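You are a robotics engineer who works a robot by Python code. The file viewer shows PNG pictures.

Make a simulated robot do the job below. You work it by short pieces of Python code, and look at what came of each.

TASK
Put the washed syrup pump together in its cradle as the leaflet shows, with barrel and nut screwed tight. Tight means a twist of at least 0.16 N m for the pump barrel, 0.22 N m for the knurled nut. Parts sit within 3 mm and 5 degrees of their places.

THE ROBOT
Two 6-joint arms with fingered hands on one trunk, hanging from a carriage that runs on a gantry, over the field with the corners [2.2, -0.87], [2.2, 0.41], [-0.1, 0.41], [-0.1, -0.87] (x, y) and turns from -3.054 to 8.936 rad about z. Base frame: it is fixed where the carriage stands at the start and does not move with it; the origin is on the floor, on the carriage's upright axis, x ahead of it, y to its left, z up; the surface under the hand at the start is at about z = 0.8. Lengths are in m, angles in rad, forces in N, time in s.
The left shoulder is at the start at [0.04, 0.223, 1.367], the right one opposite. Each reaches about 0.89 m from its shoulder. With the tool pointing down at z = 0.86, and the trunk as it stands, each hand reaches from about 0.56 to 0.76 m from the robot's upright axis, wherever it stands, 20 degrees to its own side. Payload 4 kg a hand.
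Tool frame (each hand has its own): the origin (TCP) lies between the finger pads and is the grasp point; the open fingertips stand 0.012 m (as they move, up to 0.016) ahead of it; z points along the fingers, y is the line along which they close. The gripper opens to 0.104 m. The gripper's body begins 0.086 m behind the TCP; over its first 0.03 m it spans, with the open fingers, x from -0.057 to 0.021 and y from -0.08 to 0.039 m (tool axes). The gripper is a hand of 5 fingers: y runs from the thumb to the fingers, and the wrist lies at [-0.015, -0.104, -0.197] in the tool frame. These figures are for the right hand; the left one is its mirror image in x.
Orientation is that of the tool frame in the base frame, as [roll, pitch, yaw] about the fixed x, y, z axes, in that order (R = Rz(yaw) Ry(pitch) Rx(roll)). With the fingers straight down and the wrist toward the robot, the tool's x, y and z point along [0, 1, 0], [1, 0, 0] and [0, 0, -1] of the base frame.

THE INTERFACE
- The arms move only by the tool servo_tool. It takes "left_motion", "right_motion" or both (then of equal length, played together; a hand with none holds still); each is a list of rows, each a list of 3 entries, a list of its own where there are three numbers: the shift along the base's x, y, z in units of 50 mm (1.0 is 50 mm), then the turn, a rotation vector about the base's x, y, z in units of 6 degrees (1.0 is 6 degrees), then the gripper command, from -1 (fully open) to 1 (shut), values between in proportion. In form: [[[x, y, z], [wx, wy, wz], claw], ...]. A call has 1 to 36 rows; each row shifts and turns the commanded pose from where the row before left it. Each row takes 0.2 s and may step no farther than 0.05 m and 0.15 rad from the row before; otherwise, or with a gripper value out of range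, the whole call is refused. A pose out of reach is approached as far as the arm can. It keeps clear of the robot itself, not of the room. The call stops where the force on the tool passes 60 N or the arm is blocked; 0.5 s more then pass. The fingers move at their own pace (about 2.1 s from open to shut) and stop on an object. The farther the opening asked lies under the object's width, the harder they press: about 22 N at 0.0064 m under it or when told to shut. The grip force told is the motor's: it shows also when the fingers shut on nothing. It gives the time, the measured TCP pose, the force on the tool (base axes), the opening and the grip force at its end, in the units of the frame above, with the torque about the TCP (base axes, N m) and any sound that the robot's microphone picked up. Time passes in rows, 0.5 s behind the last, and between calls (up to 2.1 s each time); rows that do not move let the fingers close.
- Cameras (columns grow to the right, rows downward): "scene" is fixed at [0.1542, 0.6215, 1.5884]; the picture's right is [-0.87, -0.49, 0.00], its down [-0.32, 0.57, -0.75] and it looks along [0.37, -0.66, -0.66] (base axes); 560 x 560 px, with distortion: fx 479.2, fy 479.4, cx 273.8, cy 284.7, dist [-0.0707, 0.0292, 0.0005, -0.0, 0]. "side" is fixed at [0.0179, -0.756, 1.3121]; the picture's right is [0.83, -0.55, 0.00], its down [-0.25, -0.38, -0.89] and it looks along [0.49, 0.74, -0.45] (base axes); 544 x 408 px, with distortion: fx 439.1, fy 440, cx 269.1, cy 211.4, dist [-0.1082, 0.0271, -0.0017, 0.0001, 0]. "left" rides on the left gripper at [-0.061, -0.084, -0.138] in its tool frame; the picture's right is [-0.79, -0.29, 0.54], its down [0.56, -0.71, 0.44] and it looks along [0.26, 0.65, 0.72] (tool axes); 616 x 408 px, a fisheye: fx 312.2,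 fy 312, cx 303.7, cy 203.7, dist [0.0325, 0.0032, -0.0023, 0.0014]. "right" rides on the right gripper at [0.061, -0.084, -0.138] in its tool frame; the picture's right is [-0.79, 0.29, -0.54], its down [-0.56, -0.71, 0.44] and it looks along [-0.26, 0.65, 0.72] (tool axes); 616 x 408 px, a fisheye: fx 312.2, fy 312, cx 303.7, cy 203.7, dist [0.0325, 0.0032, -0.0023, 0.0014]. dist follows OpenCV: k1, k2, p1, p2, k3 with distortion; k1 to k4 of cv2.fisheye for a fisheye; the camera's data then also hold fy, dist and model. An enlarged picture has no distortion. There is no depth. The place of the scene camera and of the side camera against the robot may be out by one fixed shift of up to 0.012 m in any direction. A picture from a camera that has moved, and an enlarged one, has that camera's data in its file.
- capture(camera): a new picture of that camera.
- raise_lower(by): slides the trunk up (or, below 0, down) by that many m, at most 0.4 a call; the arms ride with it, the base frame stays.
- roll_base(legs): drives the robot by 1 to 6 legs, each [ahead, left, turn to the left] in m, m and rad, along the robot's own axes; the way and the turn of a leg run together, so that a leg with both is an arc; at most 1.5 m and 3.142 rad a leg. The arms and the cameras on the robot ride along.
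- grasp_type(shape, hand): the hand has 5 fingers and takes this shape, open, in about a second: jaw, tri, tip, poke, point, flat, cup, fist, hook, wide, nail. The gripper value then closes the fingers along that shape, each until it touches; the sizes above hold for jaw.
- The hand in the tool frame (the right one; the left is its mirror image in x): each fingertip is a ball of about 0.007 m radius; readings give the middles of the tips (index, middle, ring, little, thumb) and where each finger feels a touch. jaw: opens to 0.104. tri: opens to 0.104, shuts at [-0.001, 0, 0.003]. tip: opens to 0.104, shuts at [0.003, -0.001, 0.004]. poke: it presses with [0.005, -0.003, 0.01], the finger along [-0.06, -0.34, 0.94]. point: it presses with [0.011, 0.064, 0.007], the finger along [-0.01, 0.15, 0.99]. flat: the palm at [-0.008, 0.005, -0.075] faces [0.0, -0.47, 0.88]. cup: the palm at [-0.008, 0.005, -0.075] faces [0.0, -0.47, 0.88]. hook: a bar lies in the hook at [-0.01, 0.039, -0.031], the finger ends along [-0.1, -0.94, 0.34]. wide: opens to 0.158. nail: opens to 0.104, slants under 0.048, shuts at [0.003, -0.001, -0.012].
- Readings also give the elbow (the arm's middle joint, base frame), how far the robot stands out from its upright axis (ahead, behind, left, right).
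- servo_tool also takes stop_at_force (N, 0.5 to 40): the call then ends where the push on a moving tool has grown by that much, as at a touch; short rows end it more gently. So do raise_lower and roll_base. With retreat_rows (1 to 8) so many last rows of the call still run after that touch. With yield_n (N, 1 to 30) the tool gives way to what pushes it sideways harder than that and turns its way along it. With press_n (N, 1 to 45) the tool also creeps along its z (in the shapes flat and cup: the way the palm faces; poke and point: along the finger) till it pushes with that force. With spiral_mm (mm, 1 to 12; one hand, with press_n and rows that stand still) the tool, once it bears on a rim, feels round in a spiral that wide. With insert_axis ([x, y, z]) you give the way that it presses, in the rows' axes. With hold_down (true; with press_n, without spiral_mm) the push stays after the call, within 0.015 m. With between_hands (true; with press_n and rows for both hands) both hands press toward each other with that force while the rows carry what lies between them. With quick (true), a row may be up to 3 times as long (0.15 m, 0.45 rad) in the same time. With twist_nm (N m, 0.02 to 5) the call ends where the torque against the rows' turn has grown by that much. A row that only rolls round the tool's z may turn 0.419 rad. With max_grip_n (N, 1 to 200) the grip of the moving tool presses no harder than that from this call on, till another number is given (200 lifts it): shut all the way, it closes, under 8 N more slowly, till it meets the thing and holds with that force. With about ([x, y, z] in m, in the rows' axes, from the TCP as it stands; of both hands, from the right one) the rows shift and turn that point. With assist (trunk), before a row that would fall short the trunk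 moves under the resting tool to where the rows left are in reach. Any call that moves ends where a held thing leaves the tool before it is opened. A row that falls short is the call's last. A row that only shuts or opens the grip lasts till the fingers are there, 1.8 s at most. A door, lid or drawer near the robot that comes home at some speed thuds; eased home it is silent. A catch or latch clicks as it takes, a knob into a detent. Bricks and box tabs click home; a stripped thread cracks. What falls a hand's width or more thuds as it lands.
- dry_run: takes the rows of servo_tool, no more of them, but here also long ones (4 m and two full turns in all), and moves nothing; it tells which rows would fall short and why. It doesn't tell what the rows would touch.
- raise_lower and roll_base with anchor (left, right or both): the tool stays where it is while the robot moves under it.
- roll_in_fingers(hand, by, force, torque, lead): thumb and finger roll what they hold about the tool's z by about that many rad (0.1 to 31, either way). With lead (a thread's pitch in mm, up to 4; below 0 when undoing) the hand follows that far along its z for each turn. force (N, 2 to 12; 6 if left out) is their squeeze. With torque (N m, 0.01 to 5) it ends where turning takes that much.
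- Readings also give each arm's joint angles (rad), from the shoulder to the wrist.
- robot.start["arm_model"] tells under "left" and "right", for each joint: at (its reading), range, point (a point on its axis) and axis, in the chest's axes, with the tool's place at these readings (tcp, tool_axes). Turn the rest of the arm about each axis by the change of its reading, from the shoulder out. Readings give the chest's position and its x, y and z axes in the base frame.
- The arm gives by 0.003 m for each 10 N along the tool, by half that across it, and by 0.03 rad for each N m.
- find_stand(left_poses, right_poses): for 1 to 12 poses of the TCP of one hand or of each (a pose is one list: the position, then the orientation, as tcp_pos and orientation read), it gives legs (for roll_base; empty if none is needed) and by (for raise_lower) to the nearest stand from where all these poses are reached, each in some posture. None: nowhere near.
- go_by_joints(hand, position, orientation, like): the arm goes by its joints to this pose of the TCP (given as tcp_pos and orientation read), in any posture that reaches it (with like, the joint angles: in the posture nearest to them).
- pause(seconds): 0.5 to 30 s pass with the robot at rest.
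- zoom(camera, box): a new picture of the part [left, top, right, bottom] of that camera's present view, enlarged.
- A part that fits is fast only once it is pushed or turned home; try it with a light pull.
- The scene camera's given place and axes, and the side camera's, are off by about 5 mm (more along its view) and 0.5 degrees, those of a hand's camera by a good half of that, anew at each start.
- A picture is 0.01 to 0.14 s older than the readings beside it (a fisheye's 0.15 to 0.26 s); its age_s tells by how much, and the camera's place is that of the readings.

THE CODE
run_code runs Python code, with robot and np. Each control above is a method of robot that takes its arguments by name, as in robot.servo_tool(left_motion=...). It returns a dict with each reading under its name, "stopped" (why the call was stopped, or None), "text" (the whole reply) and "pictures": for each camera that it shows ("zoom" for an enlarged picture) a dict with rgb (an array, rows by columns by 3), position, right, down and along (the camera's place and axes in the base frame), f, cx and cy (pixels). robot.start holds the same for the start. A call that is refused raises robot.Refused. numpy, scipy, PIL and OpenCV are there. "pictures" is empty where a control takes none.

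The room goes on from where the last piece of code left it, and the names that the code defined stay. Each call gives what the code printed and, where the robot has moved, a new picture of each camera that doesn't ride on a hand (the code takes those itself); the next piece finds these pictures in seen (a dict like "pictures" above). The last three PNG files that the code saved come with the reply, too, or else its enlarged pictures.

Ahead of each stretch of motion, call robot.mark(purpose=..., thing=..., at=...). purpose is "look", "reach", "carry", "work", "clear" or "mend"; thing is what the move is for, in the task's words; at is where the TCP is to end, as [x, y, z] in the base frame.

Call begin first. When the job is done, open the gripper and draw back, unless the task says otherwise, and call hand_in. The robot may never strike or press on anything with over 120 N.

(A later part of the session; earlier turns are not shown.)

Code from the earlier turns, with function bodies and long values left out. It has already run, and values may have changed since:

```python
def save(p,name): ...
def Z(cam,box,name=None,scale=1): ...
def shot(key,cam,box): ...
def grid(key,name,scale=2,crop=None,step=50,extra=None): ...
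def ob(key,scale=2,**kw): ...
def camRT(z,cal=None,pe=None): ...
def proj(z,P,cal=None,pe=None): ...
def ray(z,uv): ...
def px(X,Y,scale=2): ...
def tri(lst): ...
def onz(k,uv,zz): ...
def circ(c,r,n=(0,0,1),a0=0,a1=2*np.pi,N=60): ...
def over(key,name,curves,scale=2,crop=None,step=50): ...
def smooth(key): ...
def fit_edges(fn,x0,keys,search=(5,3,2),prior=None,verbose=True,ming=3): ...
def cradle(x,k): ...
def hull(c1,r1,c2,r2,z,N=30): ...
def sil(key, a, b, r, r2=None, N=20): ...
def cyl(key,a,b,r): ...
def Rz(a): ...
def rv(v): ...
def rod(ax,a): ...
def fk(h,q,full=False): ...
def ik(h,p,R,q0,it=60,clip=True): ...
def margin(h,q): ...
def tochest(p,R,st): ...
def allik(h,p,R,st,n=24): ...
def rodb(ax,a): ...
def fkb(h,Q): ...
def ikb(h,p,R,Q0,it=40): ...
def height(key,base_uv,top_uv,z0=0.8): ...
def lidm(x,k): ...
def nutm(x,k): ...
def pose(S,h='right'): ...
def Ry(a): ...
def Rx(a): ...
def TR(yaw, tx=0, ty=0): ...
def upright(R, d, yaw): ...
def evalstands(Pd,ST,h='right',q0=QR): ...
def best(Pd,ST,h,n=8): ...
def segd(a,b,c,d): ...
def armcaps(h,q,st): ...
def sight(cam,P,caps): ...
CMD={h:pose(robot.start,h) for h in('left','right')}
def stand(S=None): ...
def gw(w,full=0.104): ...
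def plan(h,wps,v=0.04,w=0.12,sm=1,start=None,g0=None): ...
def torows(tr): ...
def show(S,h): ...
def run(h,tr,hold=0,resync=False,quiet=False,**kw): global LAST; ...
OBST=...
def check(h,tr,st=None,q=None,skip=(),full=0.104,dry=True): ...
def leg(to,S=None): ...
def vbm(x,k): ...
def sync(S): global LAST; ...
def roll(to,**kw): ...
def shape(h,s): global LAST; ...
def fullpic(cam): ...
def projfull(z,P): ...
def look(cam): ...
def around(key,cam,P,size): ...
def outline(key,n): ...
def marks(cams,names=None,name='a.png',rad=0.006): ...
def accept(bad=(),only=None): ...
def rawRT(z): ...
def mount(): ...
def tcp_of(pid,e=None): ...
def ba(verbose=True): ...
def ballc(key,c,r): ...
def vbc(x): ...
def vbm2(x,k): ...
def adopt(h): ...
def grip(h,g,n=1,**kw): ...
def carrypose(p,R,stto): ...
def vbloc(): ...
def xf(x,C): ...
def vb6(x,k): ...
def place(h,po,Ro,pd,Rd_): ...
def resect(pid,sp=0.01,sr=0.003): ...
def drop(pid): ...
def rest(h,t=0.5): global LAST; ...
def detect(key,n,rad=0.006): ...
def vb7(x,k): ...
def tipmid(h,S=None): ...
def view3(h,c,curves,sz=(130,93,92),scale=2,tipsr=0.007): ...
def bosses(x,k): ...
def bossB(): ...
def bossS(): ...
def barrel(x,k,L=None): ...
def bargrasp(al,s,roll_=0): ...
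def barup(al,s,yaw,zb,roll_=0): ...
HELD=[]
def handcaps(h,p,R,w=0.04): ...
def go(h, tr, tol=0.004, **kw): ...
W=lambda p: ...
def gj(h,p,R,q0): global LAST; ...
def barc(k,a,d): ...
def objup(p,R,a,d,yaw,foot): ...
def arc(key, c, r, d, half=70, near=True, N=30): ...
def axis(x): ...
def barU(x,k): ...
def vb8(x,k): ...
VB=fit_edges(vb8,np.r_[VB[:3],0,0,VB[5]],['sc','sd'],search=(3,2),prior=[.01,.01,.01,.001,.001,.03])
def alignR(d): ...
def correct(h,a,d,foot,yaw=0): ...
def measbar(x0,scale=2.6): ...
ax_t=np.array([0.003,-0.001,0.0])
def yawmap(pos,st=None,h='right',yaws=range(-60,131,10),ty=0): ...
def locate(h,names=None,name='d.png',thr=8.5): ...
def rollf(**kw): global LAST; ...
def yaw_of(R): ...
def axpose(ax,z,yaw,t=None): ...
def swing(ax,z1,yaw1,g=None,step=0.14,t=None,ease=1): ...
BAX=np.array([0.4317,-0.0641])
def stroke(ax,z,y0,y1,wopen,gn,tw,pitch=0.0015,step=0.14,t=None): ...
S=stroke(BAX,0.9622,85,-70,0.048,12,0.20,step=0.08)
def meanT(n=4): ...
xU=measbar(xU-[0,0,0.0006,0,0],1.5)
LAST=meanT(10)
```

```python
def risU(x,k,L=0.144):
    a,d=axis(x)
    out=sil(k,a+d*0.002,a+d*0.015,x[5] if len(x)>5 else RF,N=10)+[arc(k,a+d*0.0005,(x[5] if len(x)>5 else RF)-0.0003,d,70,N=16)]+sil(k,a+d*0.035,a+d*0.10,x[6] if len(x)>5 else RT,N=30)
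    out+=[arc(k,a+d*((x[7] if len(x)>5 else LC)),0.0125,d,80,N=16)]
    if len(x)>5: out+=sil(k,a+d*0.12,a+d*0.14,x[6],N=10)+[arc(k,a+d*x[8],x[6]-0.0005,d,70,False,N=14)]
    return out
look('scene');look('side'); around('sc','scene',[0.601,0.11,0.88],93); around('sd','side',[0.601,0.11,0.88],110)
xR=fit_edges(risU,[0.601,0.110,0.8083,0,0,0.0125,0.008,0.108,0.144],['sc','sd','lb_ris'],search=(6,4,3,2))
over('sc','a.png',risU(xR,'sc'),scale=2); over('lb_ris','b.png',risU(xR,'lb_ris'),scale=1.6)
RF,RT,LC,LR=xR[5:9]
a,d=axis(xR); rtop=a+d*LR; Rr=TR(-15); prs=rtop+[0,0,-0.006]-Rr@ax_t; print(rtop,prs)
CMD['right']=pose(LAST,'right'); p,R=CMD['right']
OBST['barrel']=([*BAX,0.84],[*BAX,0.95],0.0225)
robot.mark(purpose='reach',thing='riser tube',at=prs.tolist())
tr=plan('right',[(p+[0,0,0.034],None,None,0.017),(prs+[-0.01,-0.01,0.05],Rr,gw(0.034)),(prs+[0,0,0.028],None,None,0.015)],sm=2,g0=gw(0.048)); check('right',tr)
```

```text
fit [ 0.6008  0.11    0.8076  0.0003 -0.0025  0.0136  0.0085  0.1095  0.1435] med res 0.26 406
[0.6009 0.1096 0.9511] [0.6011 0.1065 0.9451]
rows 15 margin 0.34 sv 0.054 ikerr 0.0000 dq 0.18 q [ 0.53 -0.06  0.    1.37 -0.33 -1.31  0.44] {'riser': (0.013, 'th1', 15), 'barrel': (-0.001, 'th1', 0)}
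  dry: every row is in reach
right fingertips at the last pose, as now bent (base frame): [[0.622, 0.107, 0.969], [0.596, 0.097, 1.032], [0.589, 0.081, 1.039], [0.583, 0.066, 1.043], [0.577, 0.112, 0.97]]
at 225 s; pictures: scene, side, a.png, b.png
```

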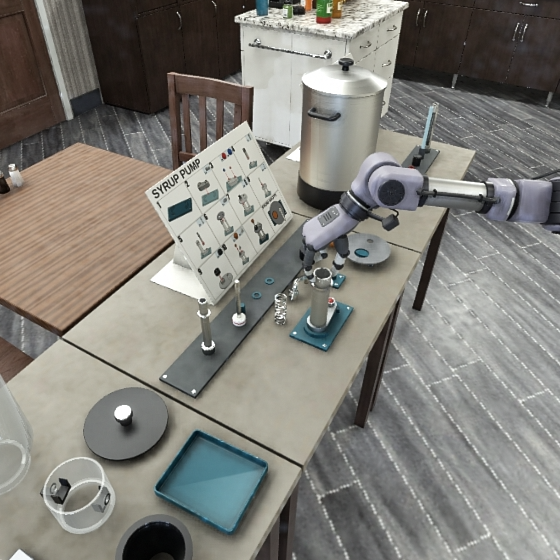

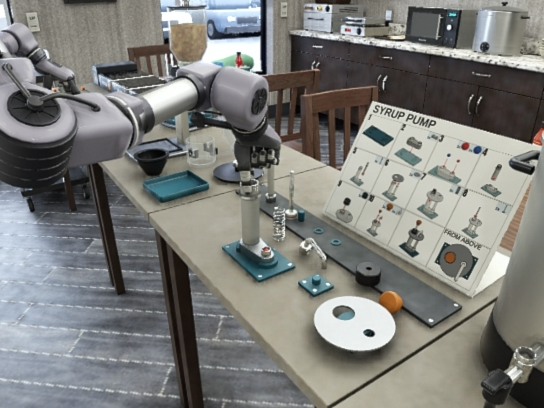

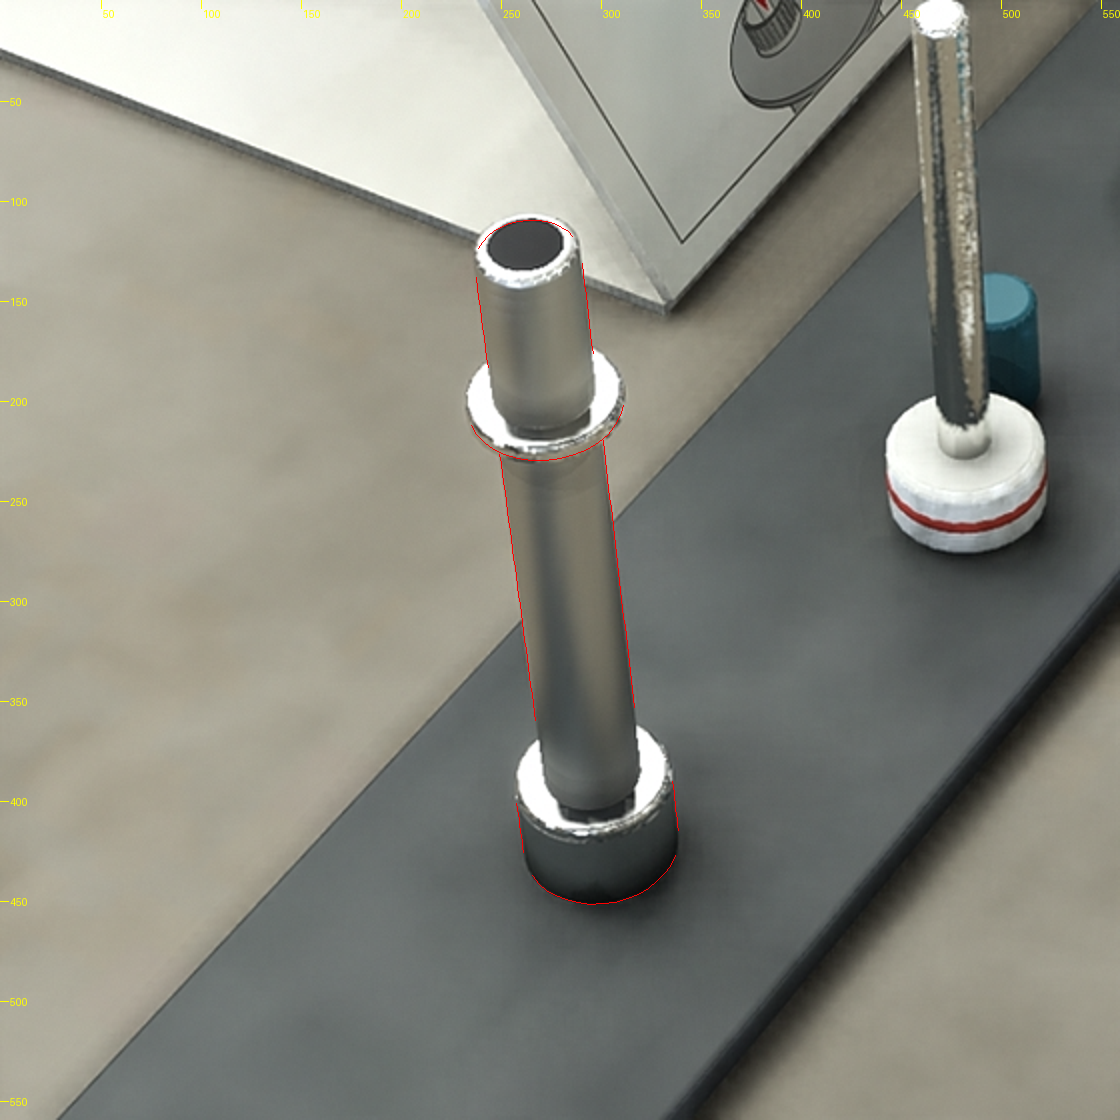

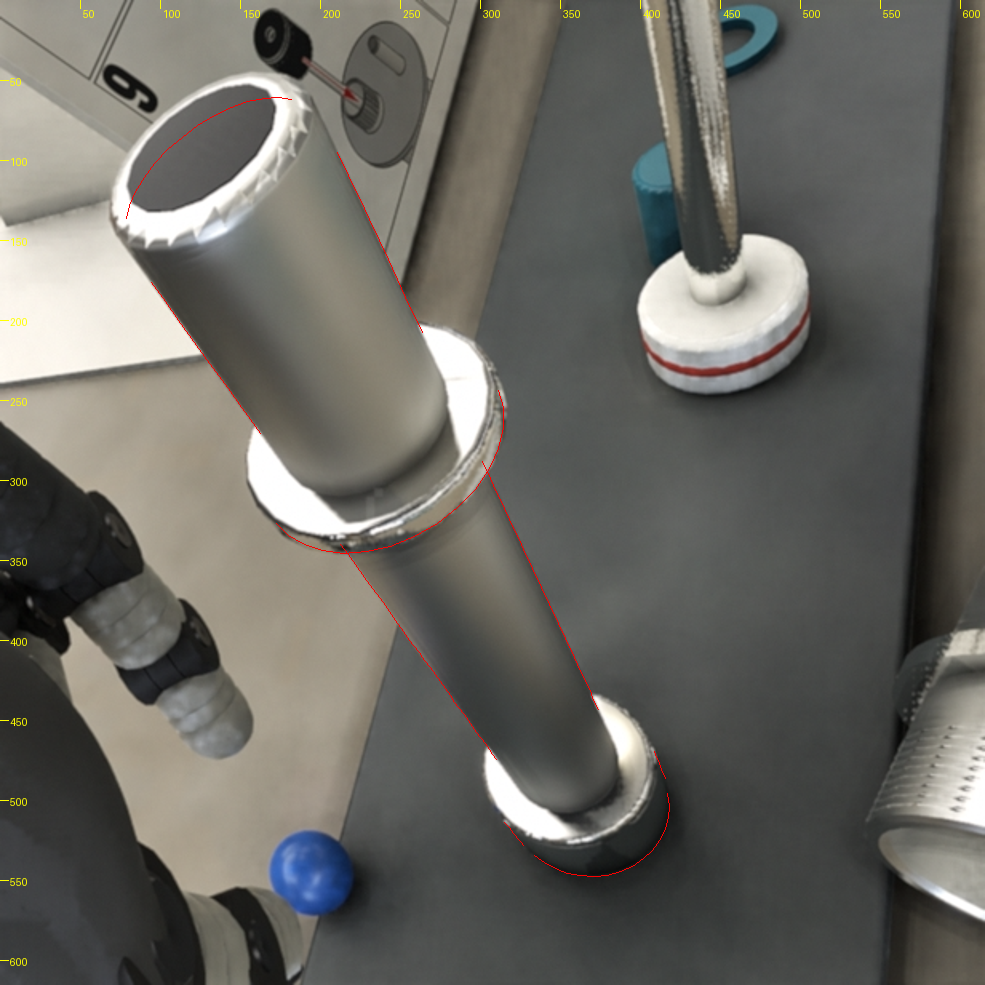

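```python
LR=0.1455; rtop=np.array([0.6008,0.1098,0.953]); prs=rtop+[0,0,-0.007]-Rr@ax_t
S=grip('right',gw(0.048))
tr=plan('right',[(p+[0,0,0.034],None,None,0.017),(prs+[-0.01,-0.01,0.05],Rr,gw(0.034)),(prs+[0,0,0.028],None,None,0.015)],sm=2)
S=go('right',tr); rest('right'); locate('right'); print(LAST['right_fingertips'])
tips=view3('right',rtop,lambda k:risU(xR,k),sz=(170,93,92),scale=1.4)
around('sc_v','scene',np.r_[BAX[0],BAX[1]-0.03,0.84],93); around('sd_v','side',np.r_[BAX[0],BAX[1]-0.03,0.84],92)
```

```text
t=227.1 right p [ 0.4337 -0.0651  0.9627] err mm [-0.3  0.1 -0.1] deg [-0.12  0.04 -0.46] F [0.0, 0.4, 0.4] T [-0.01, 0.0, 0.03] w 0.0476 ff 0.1 stopped None
    ["right joints allow a turn about the tool's z of: [2.443, -1.222]", 'right_mean force: [0.18, 0.06, 0.04]']
t=230.5 right p [0.5996 0.107  0.9738] err mm [-1.4  0.4 -0.2] deg [-0.17  0.26 -0.4 ] F [0.4, 0.6, -0.4] T [-0.03, 0.0, -0.02] w 0.0318 ff 0.0 stopped None
    ["right joints allow a turn about the tool's z of: [1.396, -1.92]"]
t=231.0 right p [0.5994 0.1069 0.9738] err mm [-1.6  0.3 -0.2] deg [-0.17  0.26 -0.4 ] F [0.3, -0.4, -0.1] T [0.01, -0.02, 0.02] w 0.0318 ff 0.1 stopped None
    ['right_mean force: [0.08, 0.56, -0.19]']
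locate [0.6008 0.107  0.9738] -read [ 1.4  0.1 -0. ] -cmd [-0.2  0.4 -0.2] [('k_pp', 0.5), ('k_mp', 0.1), ('w2', 0.5)]
[[0.0078, 0.0232, 0.0055], [-0.0097, -0.0036, -0.0475], [-0.0261, -0.0072, -0.0567], [-0.042, -0.0104, -0.0619], [0.0001, -0.0253, 0.0031]]
at 231 s; pictures: scene, side, a.png, b.png, c.png
```

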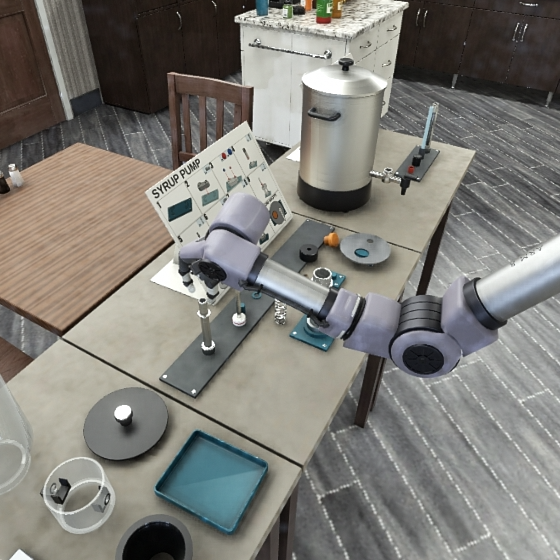

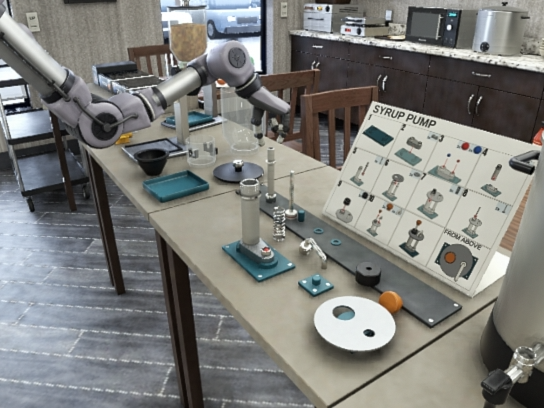

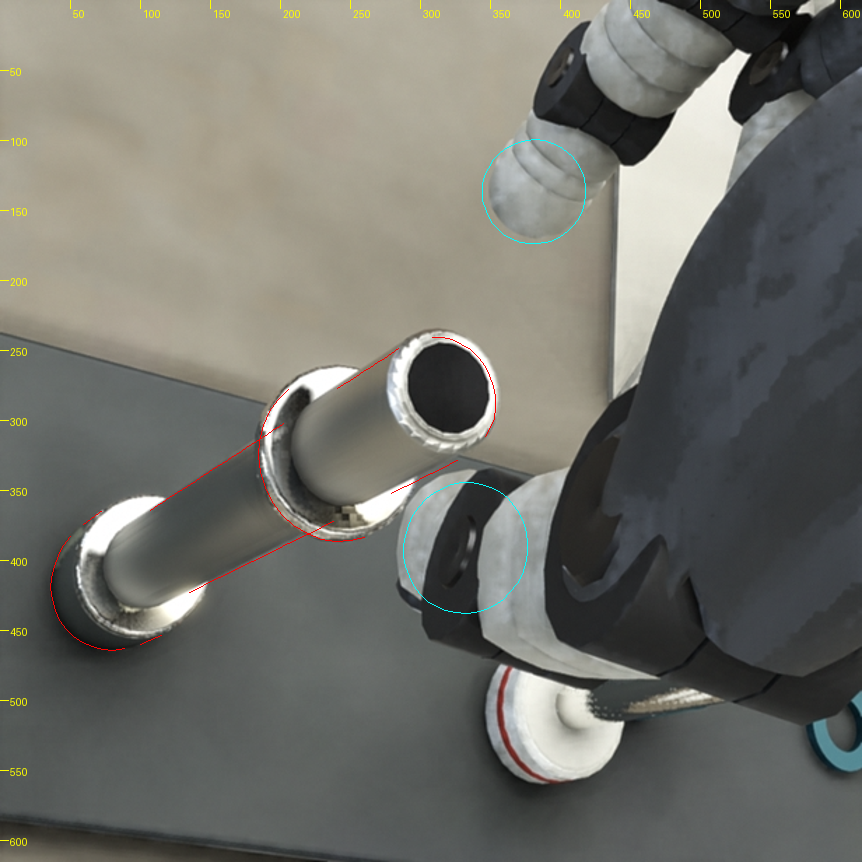

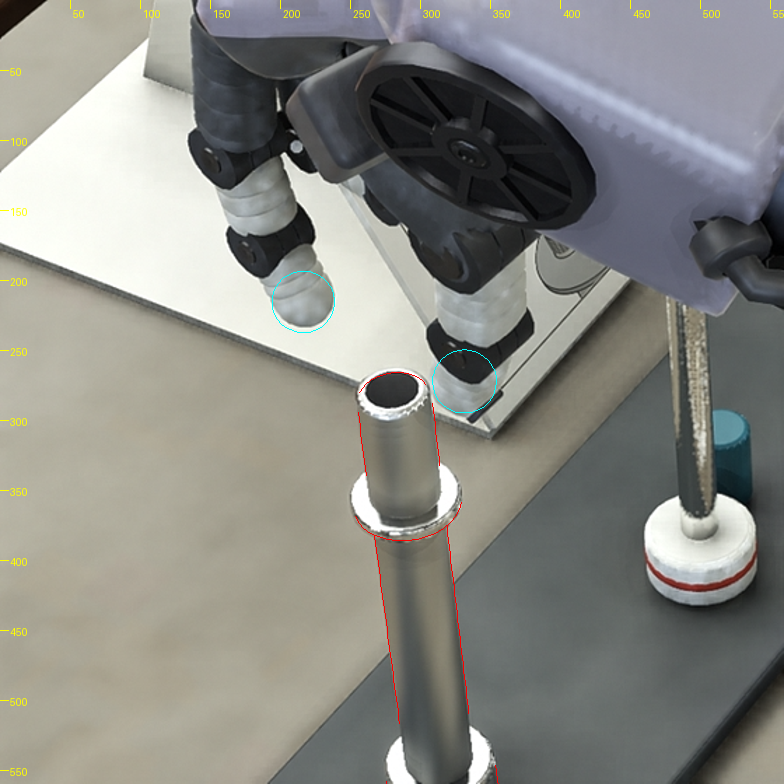

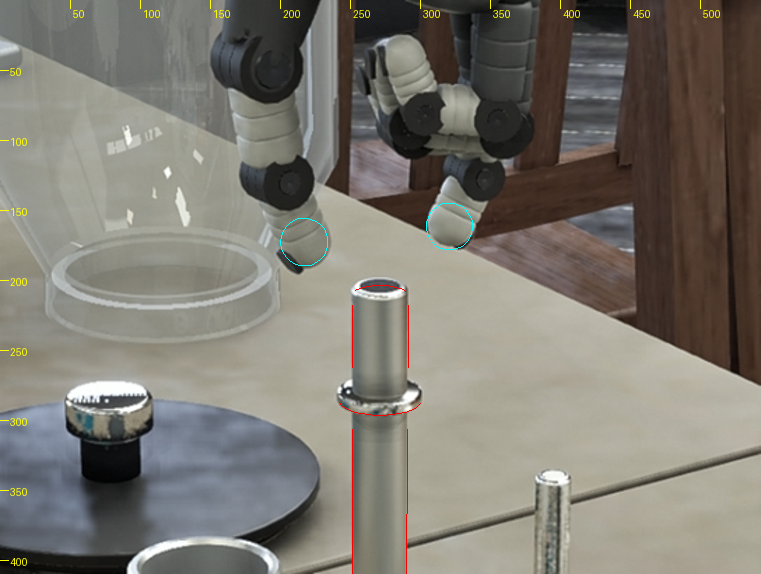

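```python
tr=plan('right',[(prs,Rr,None,0.01)],sm=1); S=go('right',tr)
S=grip('right',1.0,max_grip_n=200); print(S['right_fingertips'])
VB=fit_edges(lambda x,k:vb8(x,k[:2]) if False else vb8b(x,k),VB,['sd_v'],search=(2,)) if False else VB
BS=np.array([0.4305,-0.1245])
HELD[:]=[(ax_t+[0,0,0.0],ax_t+[0,0,0.13],0.0136)]
def rp(x,y,zf,yaw): return axpose(np.array([x,y]),zf+0.1385,yaw)
wps=[(*rp(0.6008,0.1098,0.835,-15),None,0.012),(*rp(0.545,0.035,0.89,-20),None,0.03),(*rp(0.487,-0.085,0.89,-30),None,0.03),(*rp(0.458,-0.123,0.866,-30),None,0.02),(*rp(*BS,0.851,-30),None,0.012)]
tr=plan('right',wps,sm=2); check('right',tr,skip=('riser',))
```

```text
t=232.3 right p [0.6003 0.107  0.9453] err mm [-0.7  0.4 -0.7] deg [ 0.13 -0.19 -0.  ] F [0.1, 1.0, -1.2] T [0.02, 0.01, 0.01] w 0.0318 ff 0.0 stopped None
    ["right joints allow a turn about the tool's z of: [1.396, -1.745]"]
t=233.8 right p [0.6003 0.1071 0.9448] err mm [-0.7  0.5 -1.2] deg [ 0.15 -0.31 -0.  ] F [1.3, 0.3, 0.7] T [0.05, -0.06, 0.0] w 0.0075 ff 21.6 stopped None
    ["right joints allow a turn about the tool's z of: [1.396, -1.745]", 'right_mean force: [0.18, -0.26, 0.12]', 'right_touch: [[0.0039, 0.0044, 0.0042], -, -, -, [-0.0036, -0.0097, 0.0021]]']
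[[0.006, 0.0083, 0.0037], [-0.0099, -0.0045, -0.0529], [-0.0265, -0.0078, -0.0613], [-0.0423, -0.0092, -0.0657], [-0.0057, -0.0133, 0.0023]]
rows 18 margin 0.34 sv 0.058 ikerr 0.0000 dq 0.10 q [-0.16  0.77  0.    2.06  0.22 -1.43  1.03] {'piston': (0.033, 'held0', 7), 'spring': (0.009, 'held0', 10), 'barrel': (0.021, 'held0', 12), 'spout': (0.059, 'held0', 14), 'vb': (0.006, 'held0', 18), 'table': (0.002, 'held0', 0)}
  dry: every row is in reach
right fingertips at the last pose, as now bent (base frame): [[0.439, -0.127, 0.985], [0.421, -0.135, 1.042], [0.41, -0.148, 1.05], [0.4, -0.16, 1.054], [0.414, -0.127, 0.987]]
at 234 s; pictures: scene, side
```

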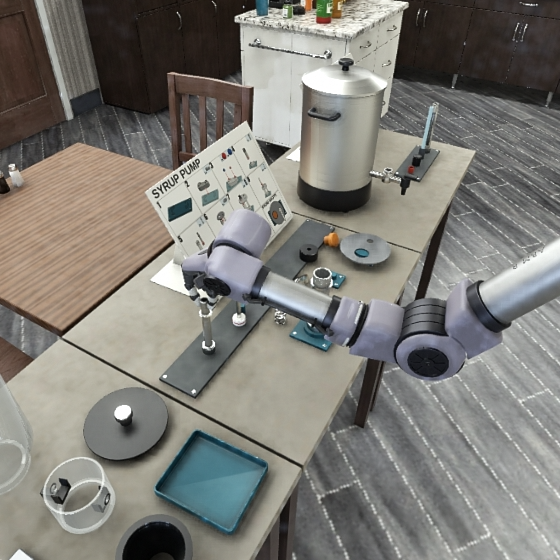

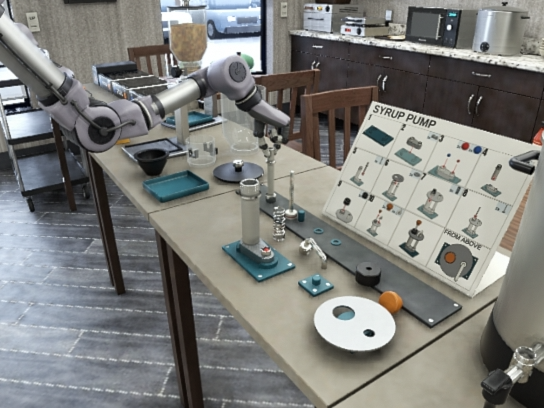

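```python
S=grip('right',1.0,max_grip_n=12); print(S['right_fingertips']); rest('right'); print(LAST['right_fingertips'])
look('right'); tips=view3('right',rtop-[0,0,0.02],lambda k:risU(xR,k),sz=(170,93,92),scale=1.4)
```

```text
t=234.5 right p [0.6001 0.1069 0.9448] err mm [-0.9  0.3 -1.2] deg [ 0.15 -0.31 -0.  ] F [-0.3, 0.6, 0.2] T [0.01, -0.02, 0.01] w 0.0072 ff 13.3 stopped None
    ["right joints allow a turn about the tool's z of: [1.396, -1.745]", 'right_mean force: [0.45, 0.31, 0.12]', 'right_touch: [[0.0059, 0.0051, 0.0038], -, -, -, [-0.0004, -0.0109, 0.0029]]']
[[0.006, 0.0083, 0.0037], [-0.0104, -0.0025, -0.0579], [-0.0269, -0.0059, -0.0658], [-0.0421, -0.0091, -0.0701], [-0.0015, -0.0166, 0.0027]]
t=235.0 right p [0.6002 0.1068 0.945 ] err mm [-0.8  0.2 -1. ] deg [ 0.1 -0.3 -0. ] F [0.7, 0.1, 0.1] T [-0.01, -0.04, -0.02] w 0.0074 ff 11.8 stopped None
    ['right_mean force: [0.29, -0.06, 0.09]', 'right_touch: [[0.0057, 0.0051, 0.0049], -, -, -, [0.0007, -0.0115, 0.0035]]']
[[0.0062, 0.0089, 0.0054], [-0.0104, -0.0025, -0.0579], [-0.0267, -0.0048, -0.066], [-0.0421, -0.007, -0.0713], [0.0001, -0.016, 0.0038]]
at 235 s; pictures: scene, side, a.png, b.png, c.png
```

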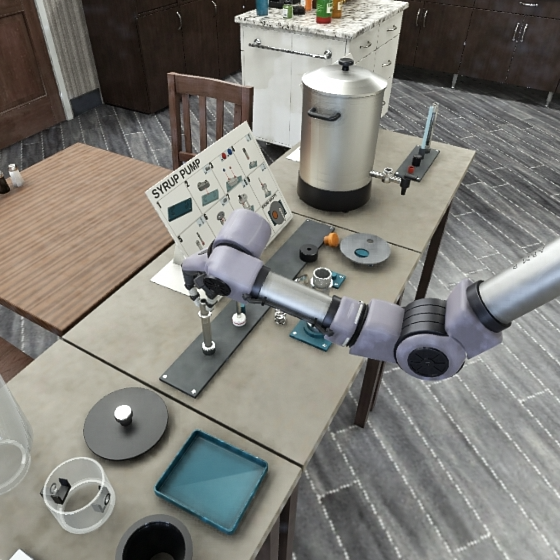

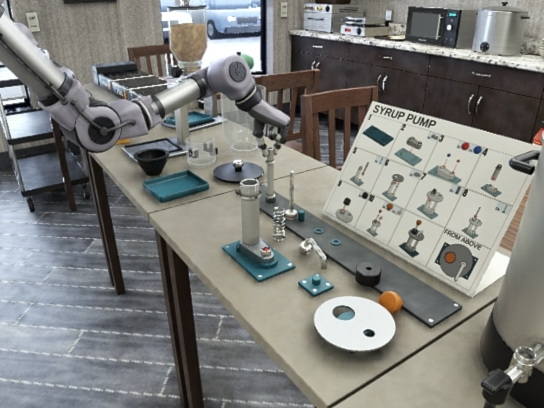

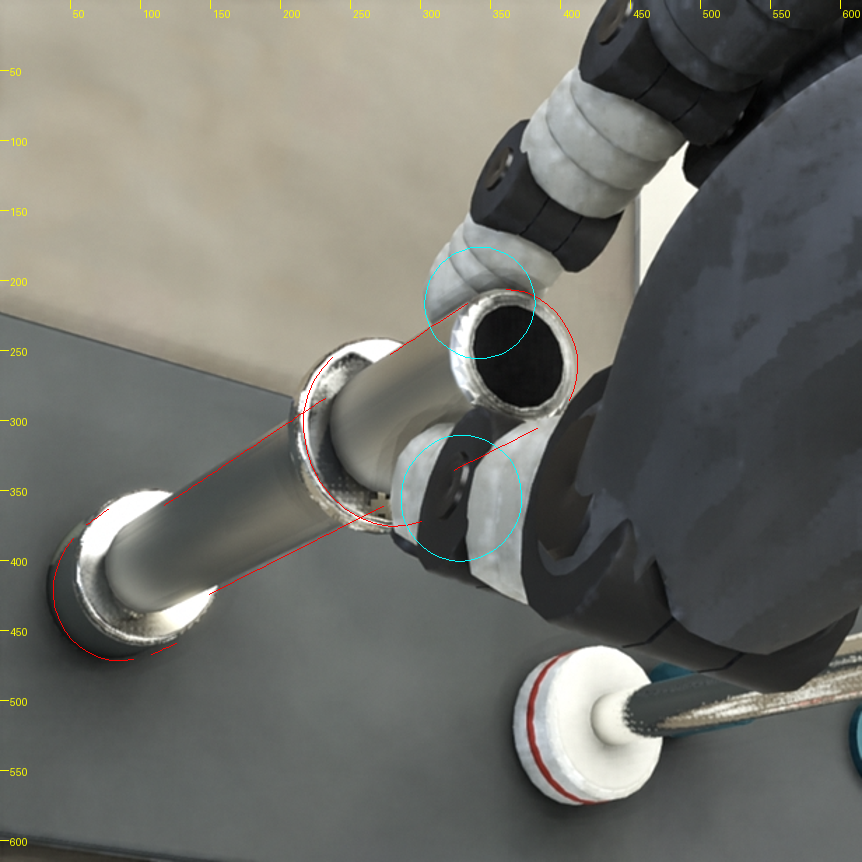

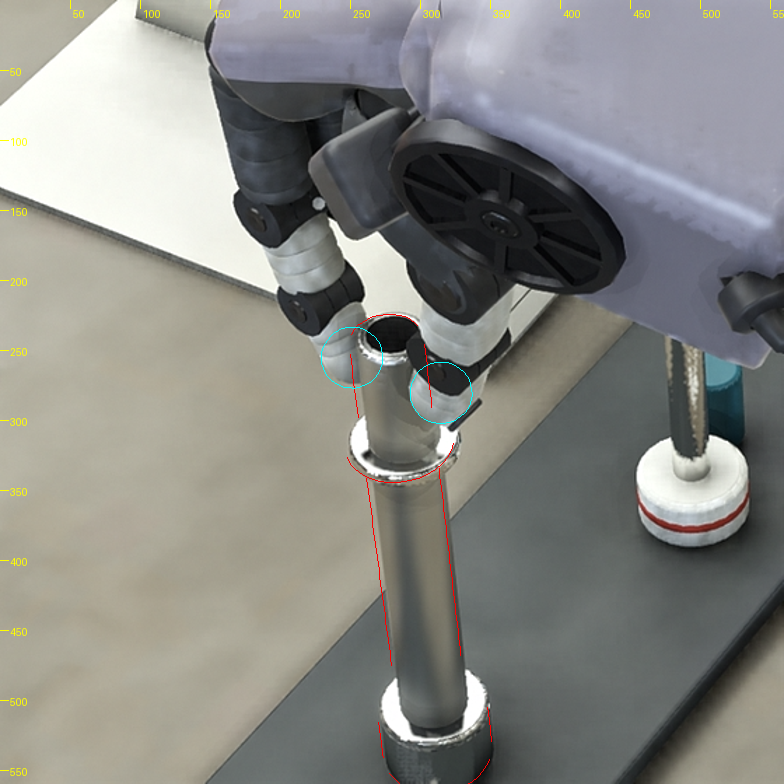

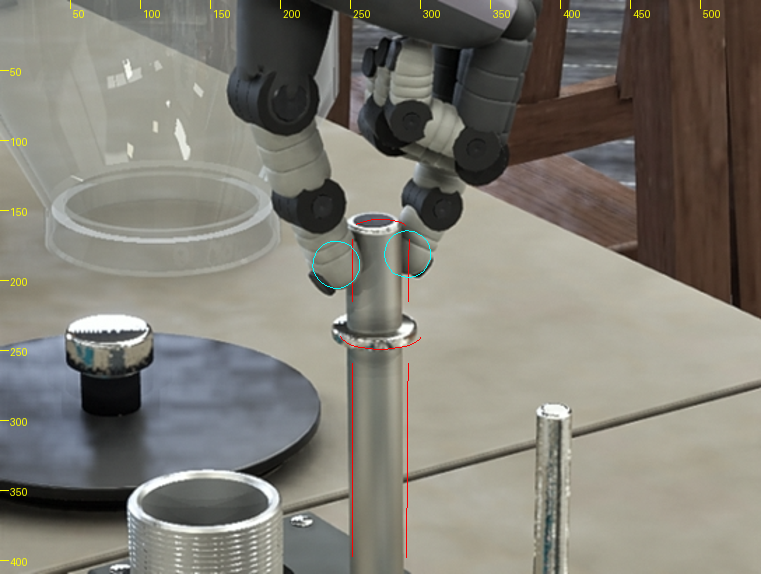

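```python
t_r=np.array([0.003,-0.003,0])
def rp(x,y,zf,yaw): return axpose(np.array([x,y]),zf+0.1385,yaw,t_r)
wps=[(*rp(0.599,0.110,0.835,-15),None,0.012),(*rp(0.545,0.035,0.893,-20),None,0.028),(*rp(0.486,-0.088,0.893,-30),None,0.028),(*rp(0.458,-0.124,0.868,-30),None,0.02),(*rp(*BS,0.852,-30),None,0.012)]
tr=plan('right',wps,sm=2); check('right',tr,skip=('riser',),dry=False)
robot.mark(purpose='carry',thing='riser tube',at=rp(*BS,0.8295,-30)[0].tolist())
S=go('right',tr); rest('right'); locate('right')
def measris(x0,hand=True,scale=2):
    look('scene'); look('side'); c=np.r_[BS,0.90]
    around('sc','scene',c,100); around('sd','side',c,130); ks=['sc','sd']
    if hand: around('h','right',np.r_[BS,0.89],200); ks.append('h')
    return ks
ks=measris(None)
x0=np.r_[BS,0.852,0,0]
for k,n in zip(ks,'abc'): over(k,n+'.png',risU(x0,k)+[(circ(np.r_[BS,0.8415],0.01),(0,255,0))],scale=2)
```

```text
rows 19 margin 0.34 sv 0.058 ikerr 0.0000 dq 0.09 q [-0.15  0.77  0.    2.06  0.23 -1.43  1.03] {'piston': (0.033, 'held0', 8), 'spring': (0.012, 'held0', 11), 'barrel': (0.023, 'held0', 13), 'spout': (0.058, 'held0', 15), 'vb': (0.007, 'held0', 19), 'table': (0.002, 'held0', 0)}
t=239.1 right p [ 0.4308 -0.1294  0.9907] err mm [-0.8 -0.8  0.2] deg [ 0.02 -0.31  0.05] F [0.0, -0.2, -1.8] T [0.02, 0.01, 0.01] w 0.008 ff 11.7 stopped None
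    ["right joints allow a turn about the tool's z of: [1.047, -0.524]", 'right_touch: [[0.0067, 0.0046, 0.0039], -, -, -, [0.0009, -0.0103, 0.0032]]']
t=239.6 right p [ 0.4309 -0.1295  0.9908] err mm [-0.7 -0.9  0.3] deg [ 0.02 -0.31  0.05] F [0.6, 0.2, -1.0] T [-0.04, 0.01, 0.0] w 0.008 ff 12.7 stopped None
    ['right_mean force: [-0.03, -0.65, -1.36]', 'right_touch: [[0.0058, 0.004, 0.0043], -, -, -, [0.0002, -0.011, 0.0026]]']
locate [ 0.4315 -0.1295  0.9906] -read [ 0.6 -0.  -0.2] -cmd [-0.1 -0.9  0.1] [('c_pp', 0.2), ('c_pm', 0.3), ('c_mp', 0.1), ('c_mm', 0.6), ('w1', 0.5), ('w2', 0.3)]
at 240 s; pictures: scene, side, a.png, b.png, c.png
```

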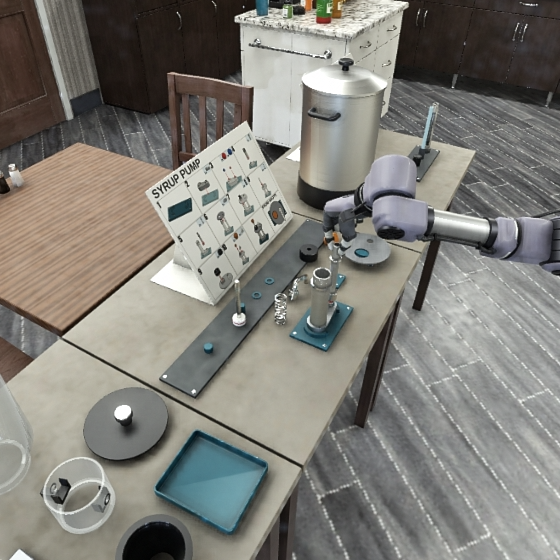

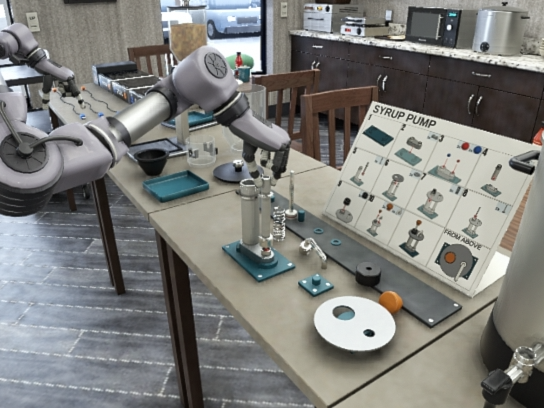

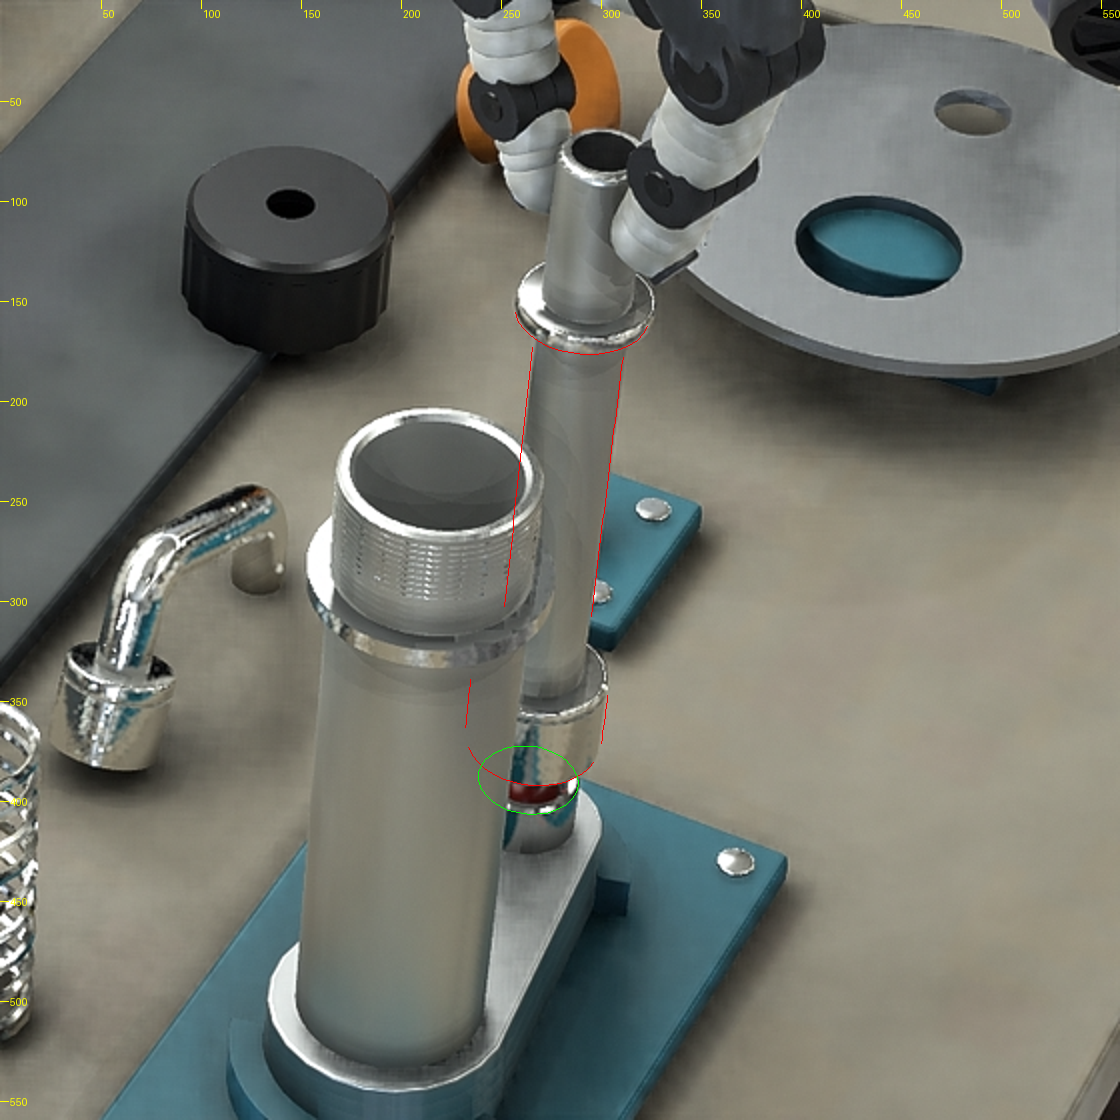

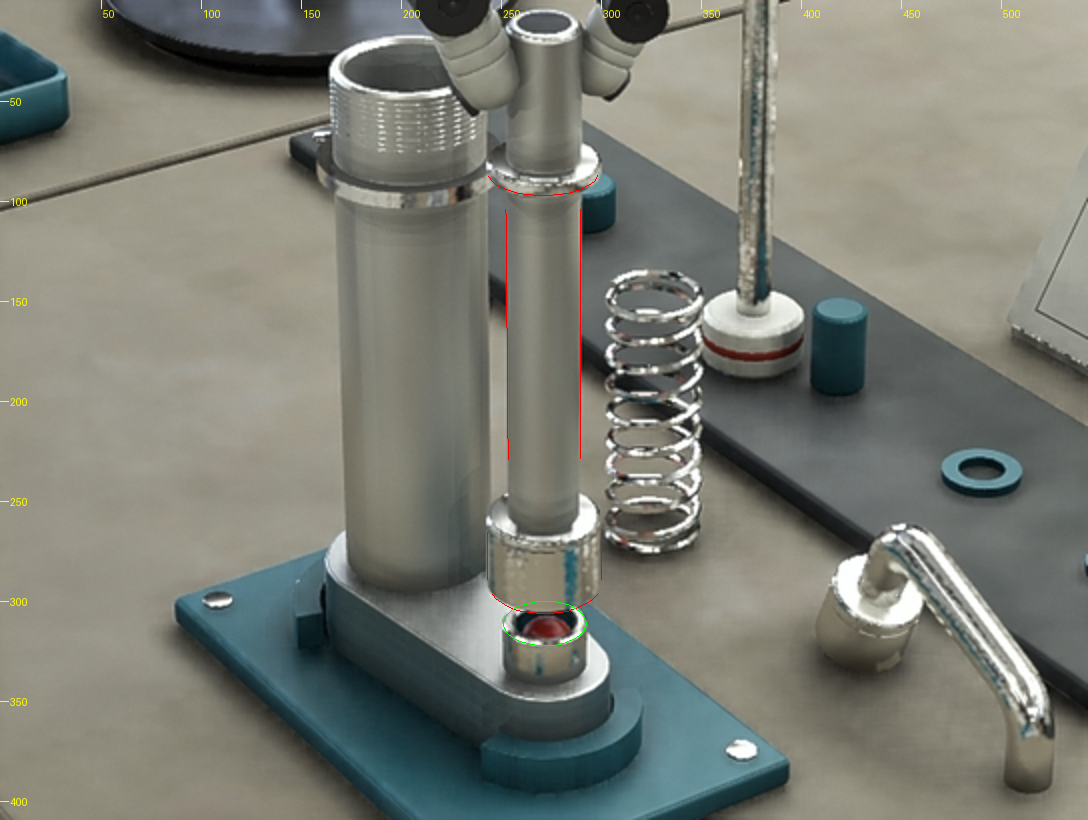

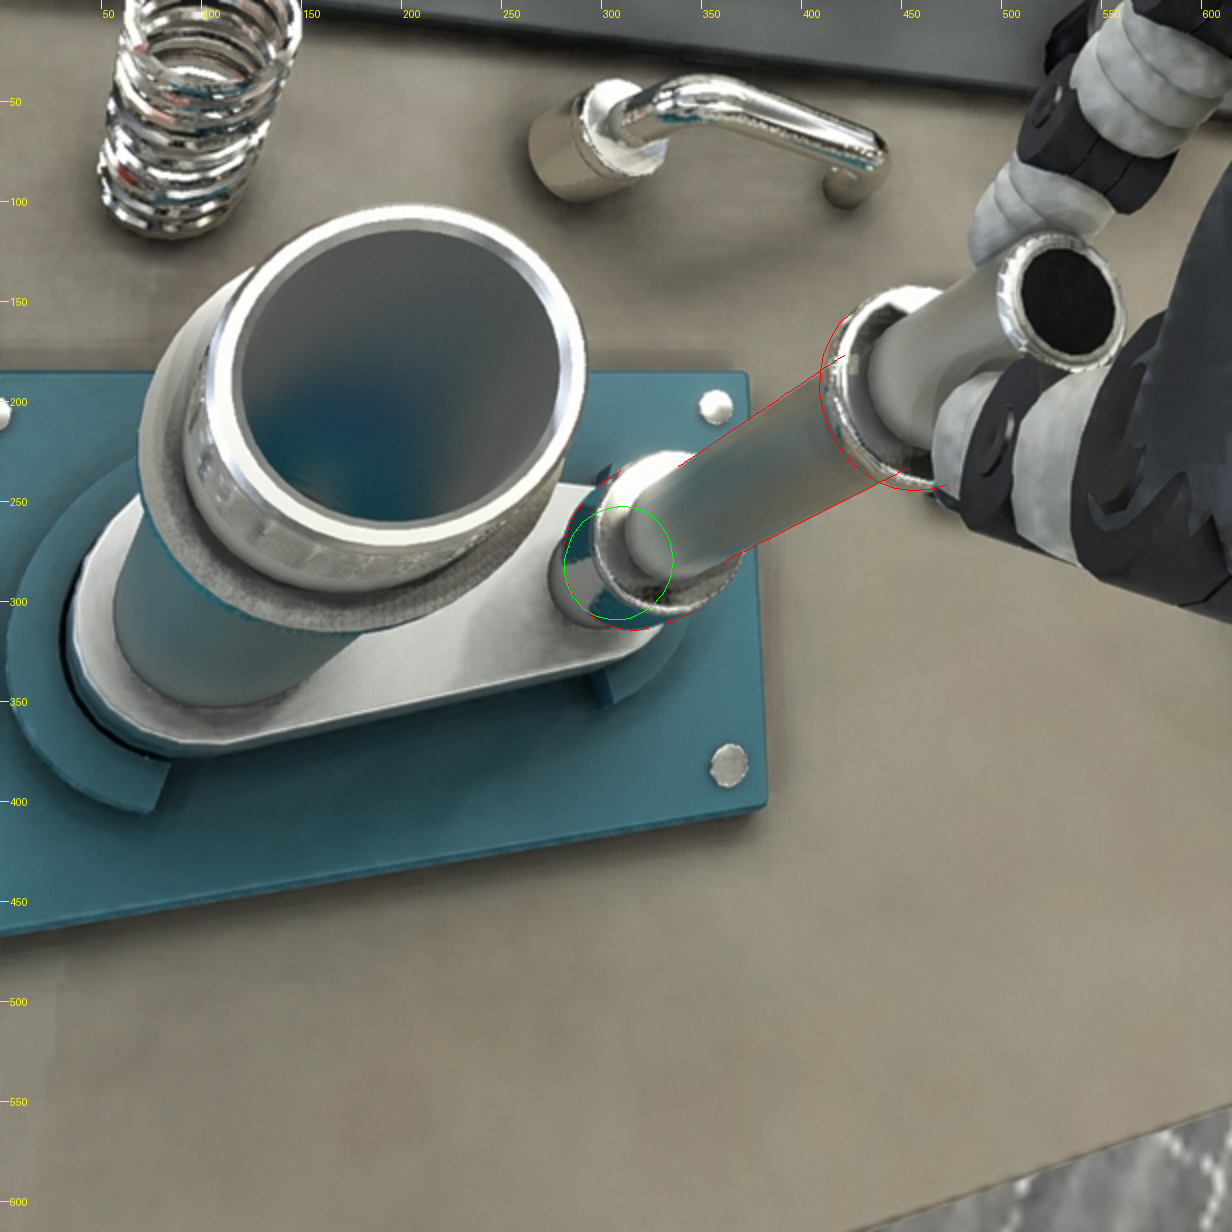

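```python
print(BS, t_r)
x=fit_edges(risU, np.r_[BS,0.852,0,0],['sc','sd','h'])
print(x)
```

```text
[ 0.4305 -0.1245] [ 0.003 -0.003  0.   ]
fit [ 0.4306 -0.1238  0.8524 -0.0015 -0.0147] med res 0.27 296
[ 0.4306 -0.1238  0.8524 -0.0015 -0.0147]
at 240 s; pictures: none, as the robot has not moved
```

```python
p,R=CMD['right']
R2=rv(np.array([-0.008,0,0]))@R   # take out part of the lean (top toward -y)
print((rv(np.array([-0.008,0,0]))@np.array([0,-0.0147,1])))
robot.mark(purpose='carry',thing='riser tube',at=[0.4315,-0.129,0.967])
foot=np.array([0.4306,-0.1238,0.8524]); rel=R.T@(foot-p)
f1=np.array([0.4305,-0.1245,0.845]); f2=np.array([0.4305,-0.1245,0.8290])
tr=plan('right',[(f1-R2@rel,R2,1.0,0.004),(f2-R2@rel,R2,1.0,0.003)],sm=1)
print(len(tr), tr[-1][0])
S=go('right',tr,stop_at_force=6)
print(S['text'])
```

```text
[ 0.     -0.0067  1.0001]
10 [ 0.4314 -0.1291  0.9672]
t=241.7 right p [ 0.4305 -0.1297  0.9679] err mm [-0.9 -0.6  0.7] deg [0.14 0.24 0.  ] F [0.4, 0.2, 0.7] T [0.01, -0.01, -0.01] w 0.0077 ff 11.5 stopped None
    ["right joints allow a turn about the tool's z of: [1.047, -2.443]", 'right_touch: [[0.0053, 0.0051, 0.0051], -, -, -, [0.0015, -0.0108, 0.0015]]']
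clock: 241.7
left_tcp_pos: [0.2251, 0.6625, 1.006]
left_orientation: [3.141, 0.0, 1.151]
left_force: [-0.8, -1.2, 0.8]
left_torque: [0.0, 0.01, 0.04]
left_width: 0.0943
left_finger_force: 0.0
left_shape: tip
left_fingertips: [[-0.0108, 0.0559, 0.0042], [0.0105, -0.0031, -0.0477], [0.0254, -0.0069, -0.0551], [0.0419, -0.0108, -0.0622], [0.0003, -0.0566, 0.0021]]
left_joint angles: [-0.595, 1.332, 0.0, 2.388, 0.77, -0.705, 0.34]
left_elbow: [-0.1538, 0.8292, 1.2824]
right_tcp_pos: [0.4305, -0.1297, 0.9679]
right_orientation: [3.138, 0.004, 1.048]
right_force: [0.4, 0.2, 0.7]
right_torque: [0.01, -0.01, -0.01]
right_width: 0.0077
right_finger_force: 11.5
right_shape: tip
right_fingertips: [[0.0059, 0.0094, 0.0049], [-0.0104, -0.0025, -0.0579], [-0.0267, -0.0048, -0.066], [-0.0421, -0.007, -0.0713], [0.0001, -0.016, 0.0038]]
right_touch: [[0.0053, 0.0051, 0.0051], -, -, -, [0.0015, -0.0108, 0.0015]]
right_joint angles: [-0.147, 0.693, 0.0, 1.998, 0.164, -1.384, 0.97]
right_elbow: [0.0315, -0.1543, 1.1001]
right joints allow a turn about the tool's z of: [1.047, -2.443]
trunk travel left (down, up): [-0.699, 0.101]
robot x, y, heading: [-0.0805, 0.2769, 0.179]
stands out: [0.474, 0.094, 0.635, 0.551]
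chest position: [-0.0785, 0.2764, 1.3653]
chest axes: [[0.9849, 0.1732, 0.0], [-0.1732, 0.9849, 0.0], [0.0, 0.0, 1.0]]
at 242 s; pictures: scene, side
```

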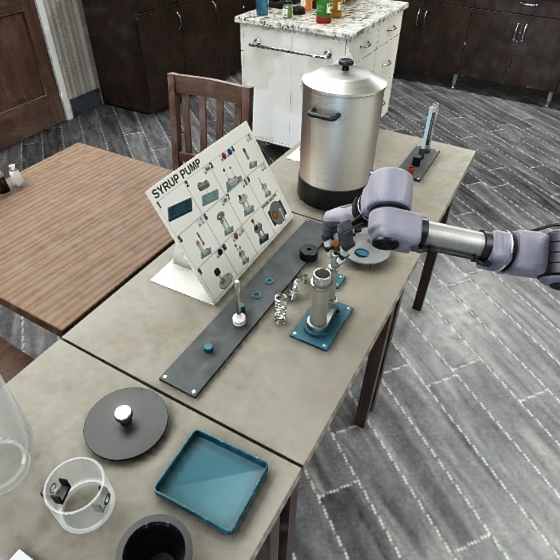

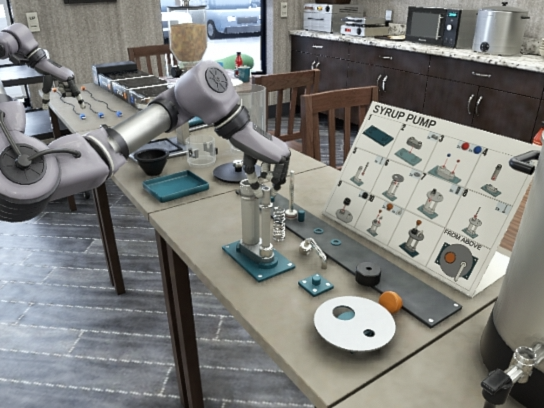

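```python
look('right')
ks=measris(None)
x=fit_edges(risU, np.r_[BS,0.8297,0,0],ks)
for k,n in zip(ks,'abc'):
    over(k,n+'.png',[(c,(255,0,0)) for c in risU(x,k)],scale=2)
```

```text
fit [ 0.4299 -0.1244  0.8294  0.0041 -0.0069] med res 0.27 273
at 242 s; pictures: a.png, b.png, c.png
```

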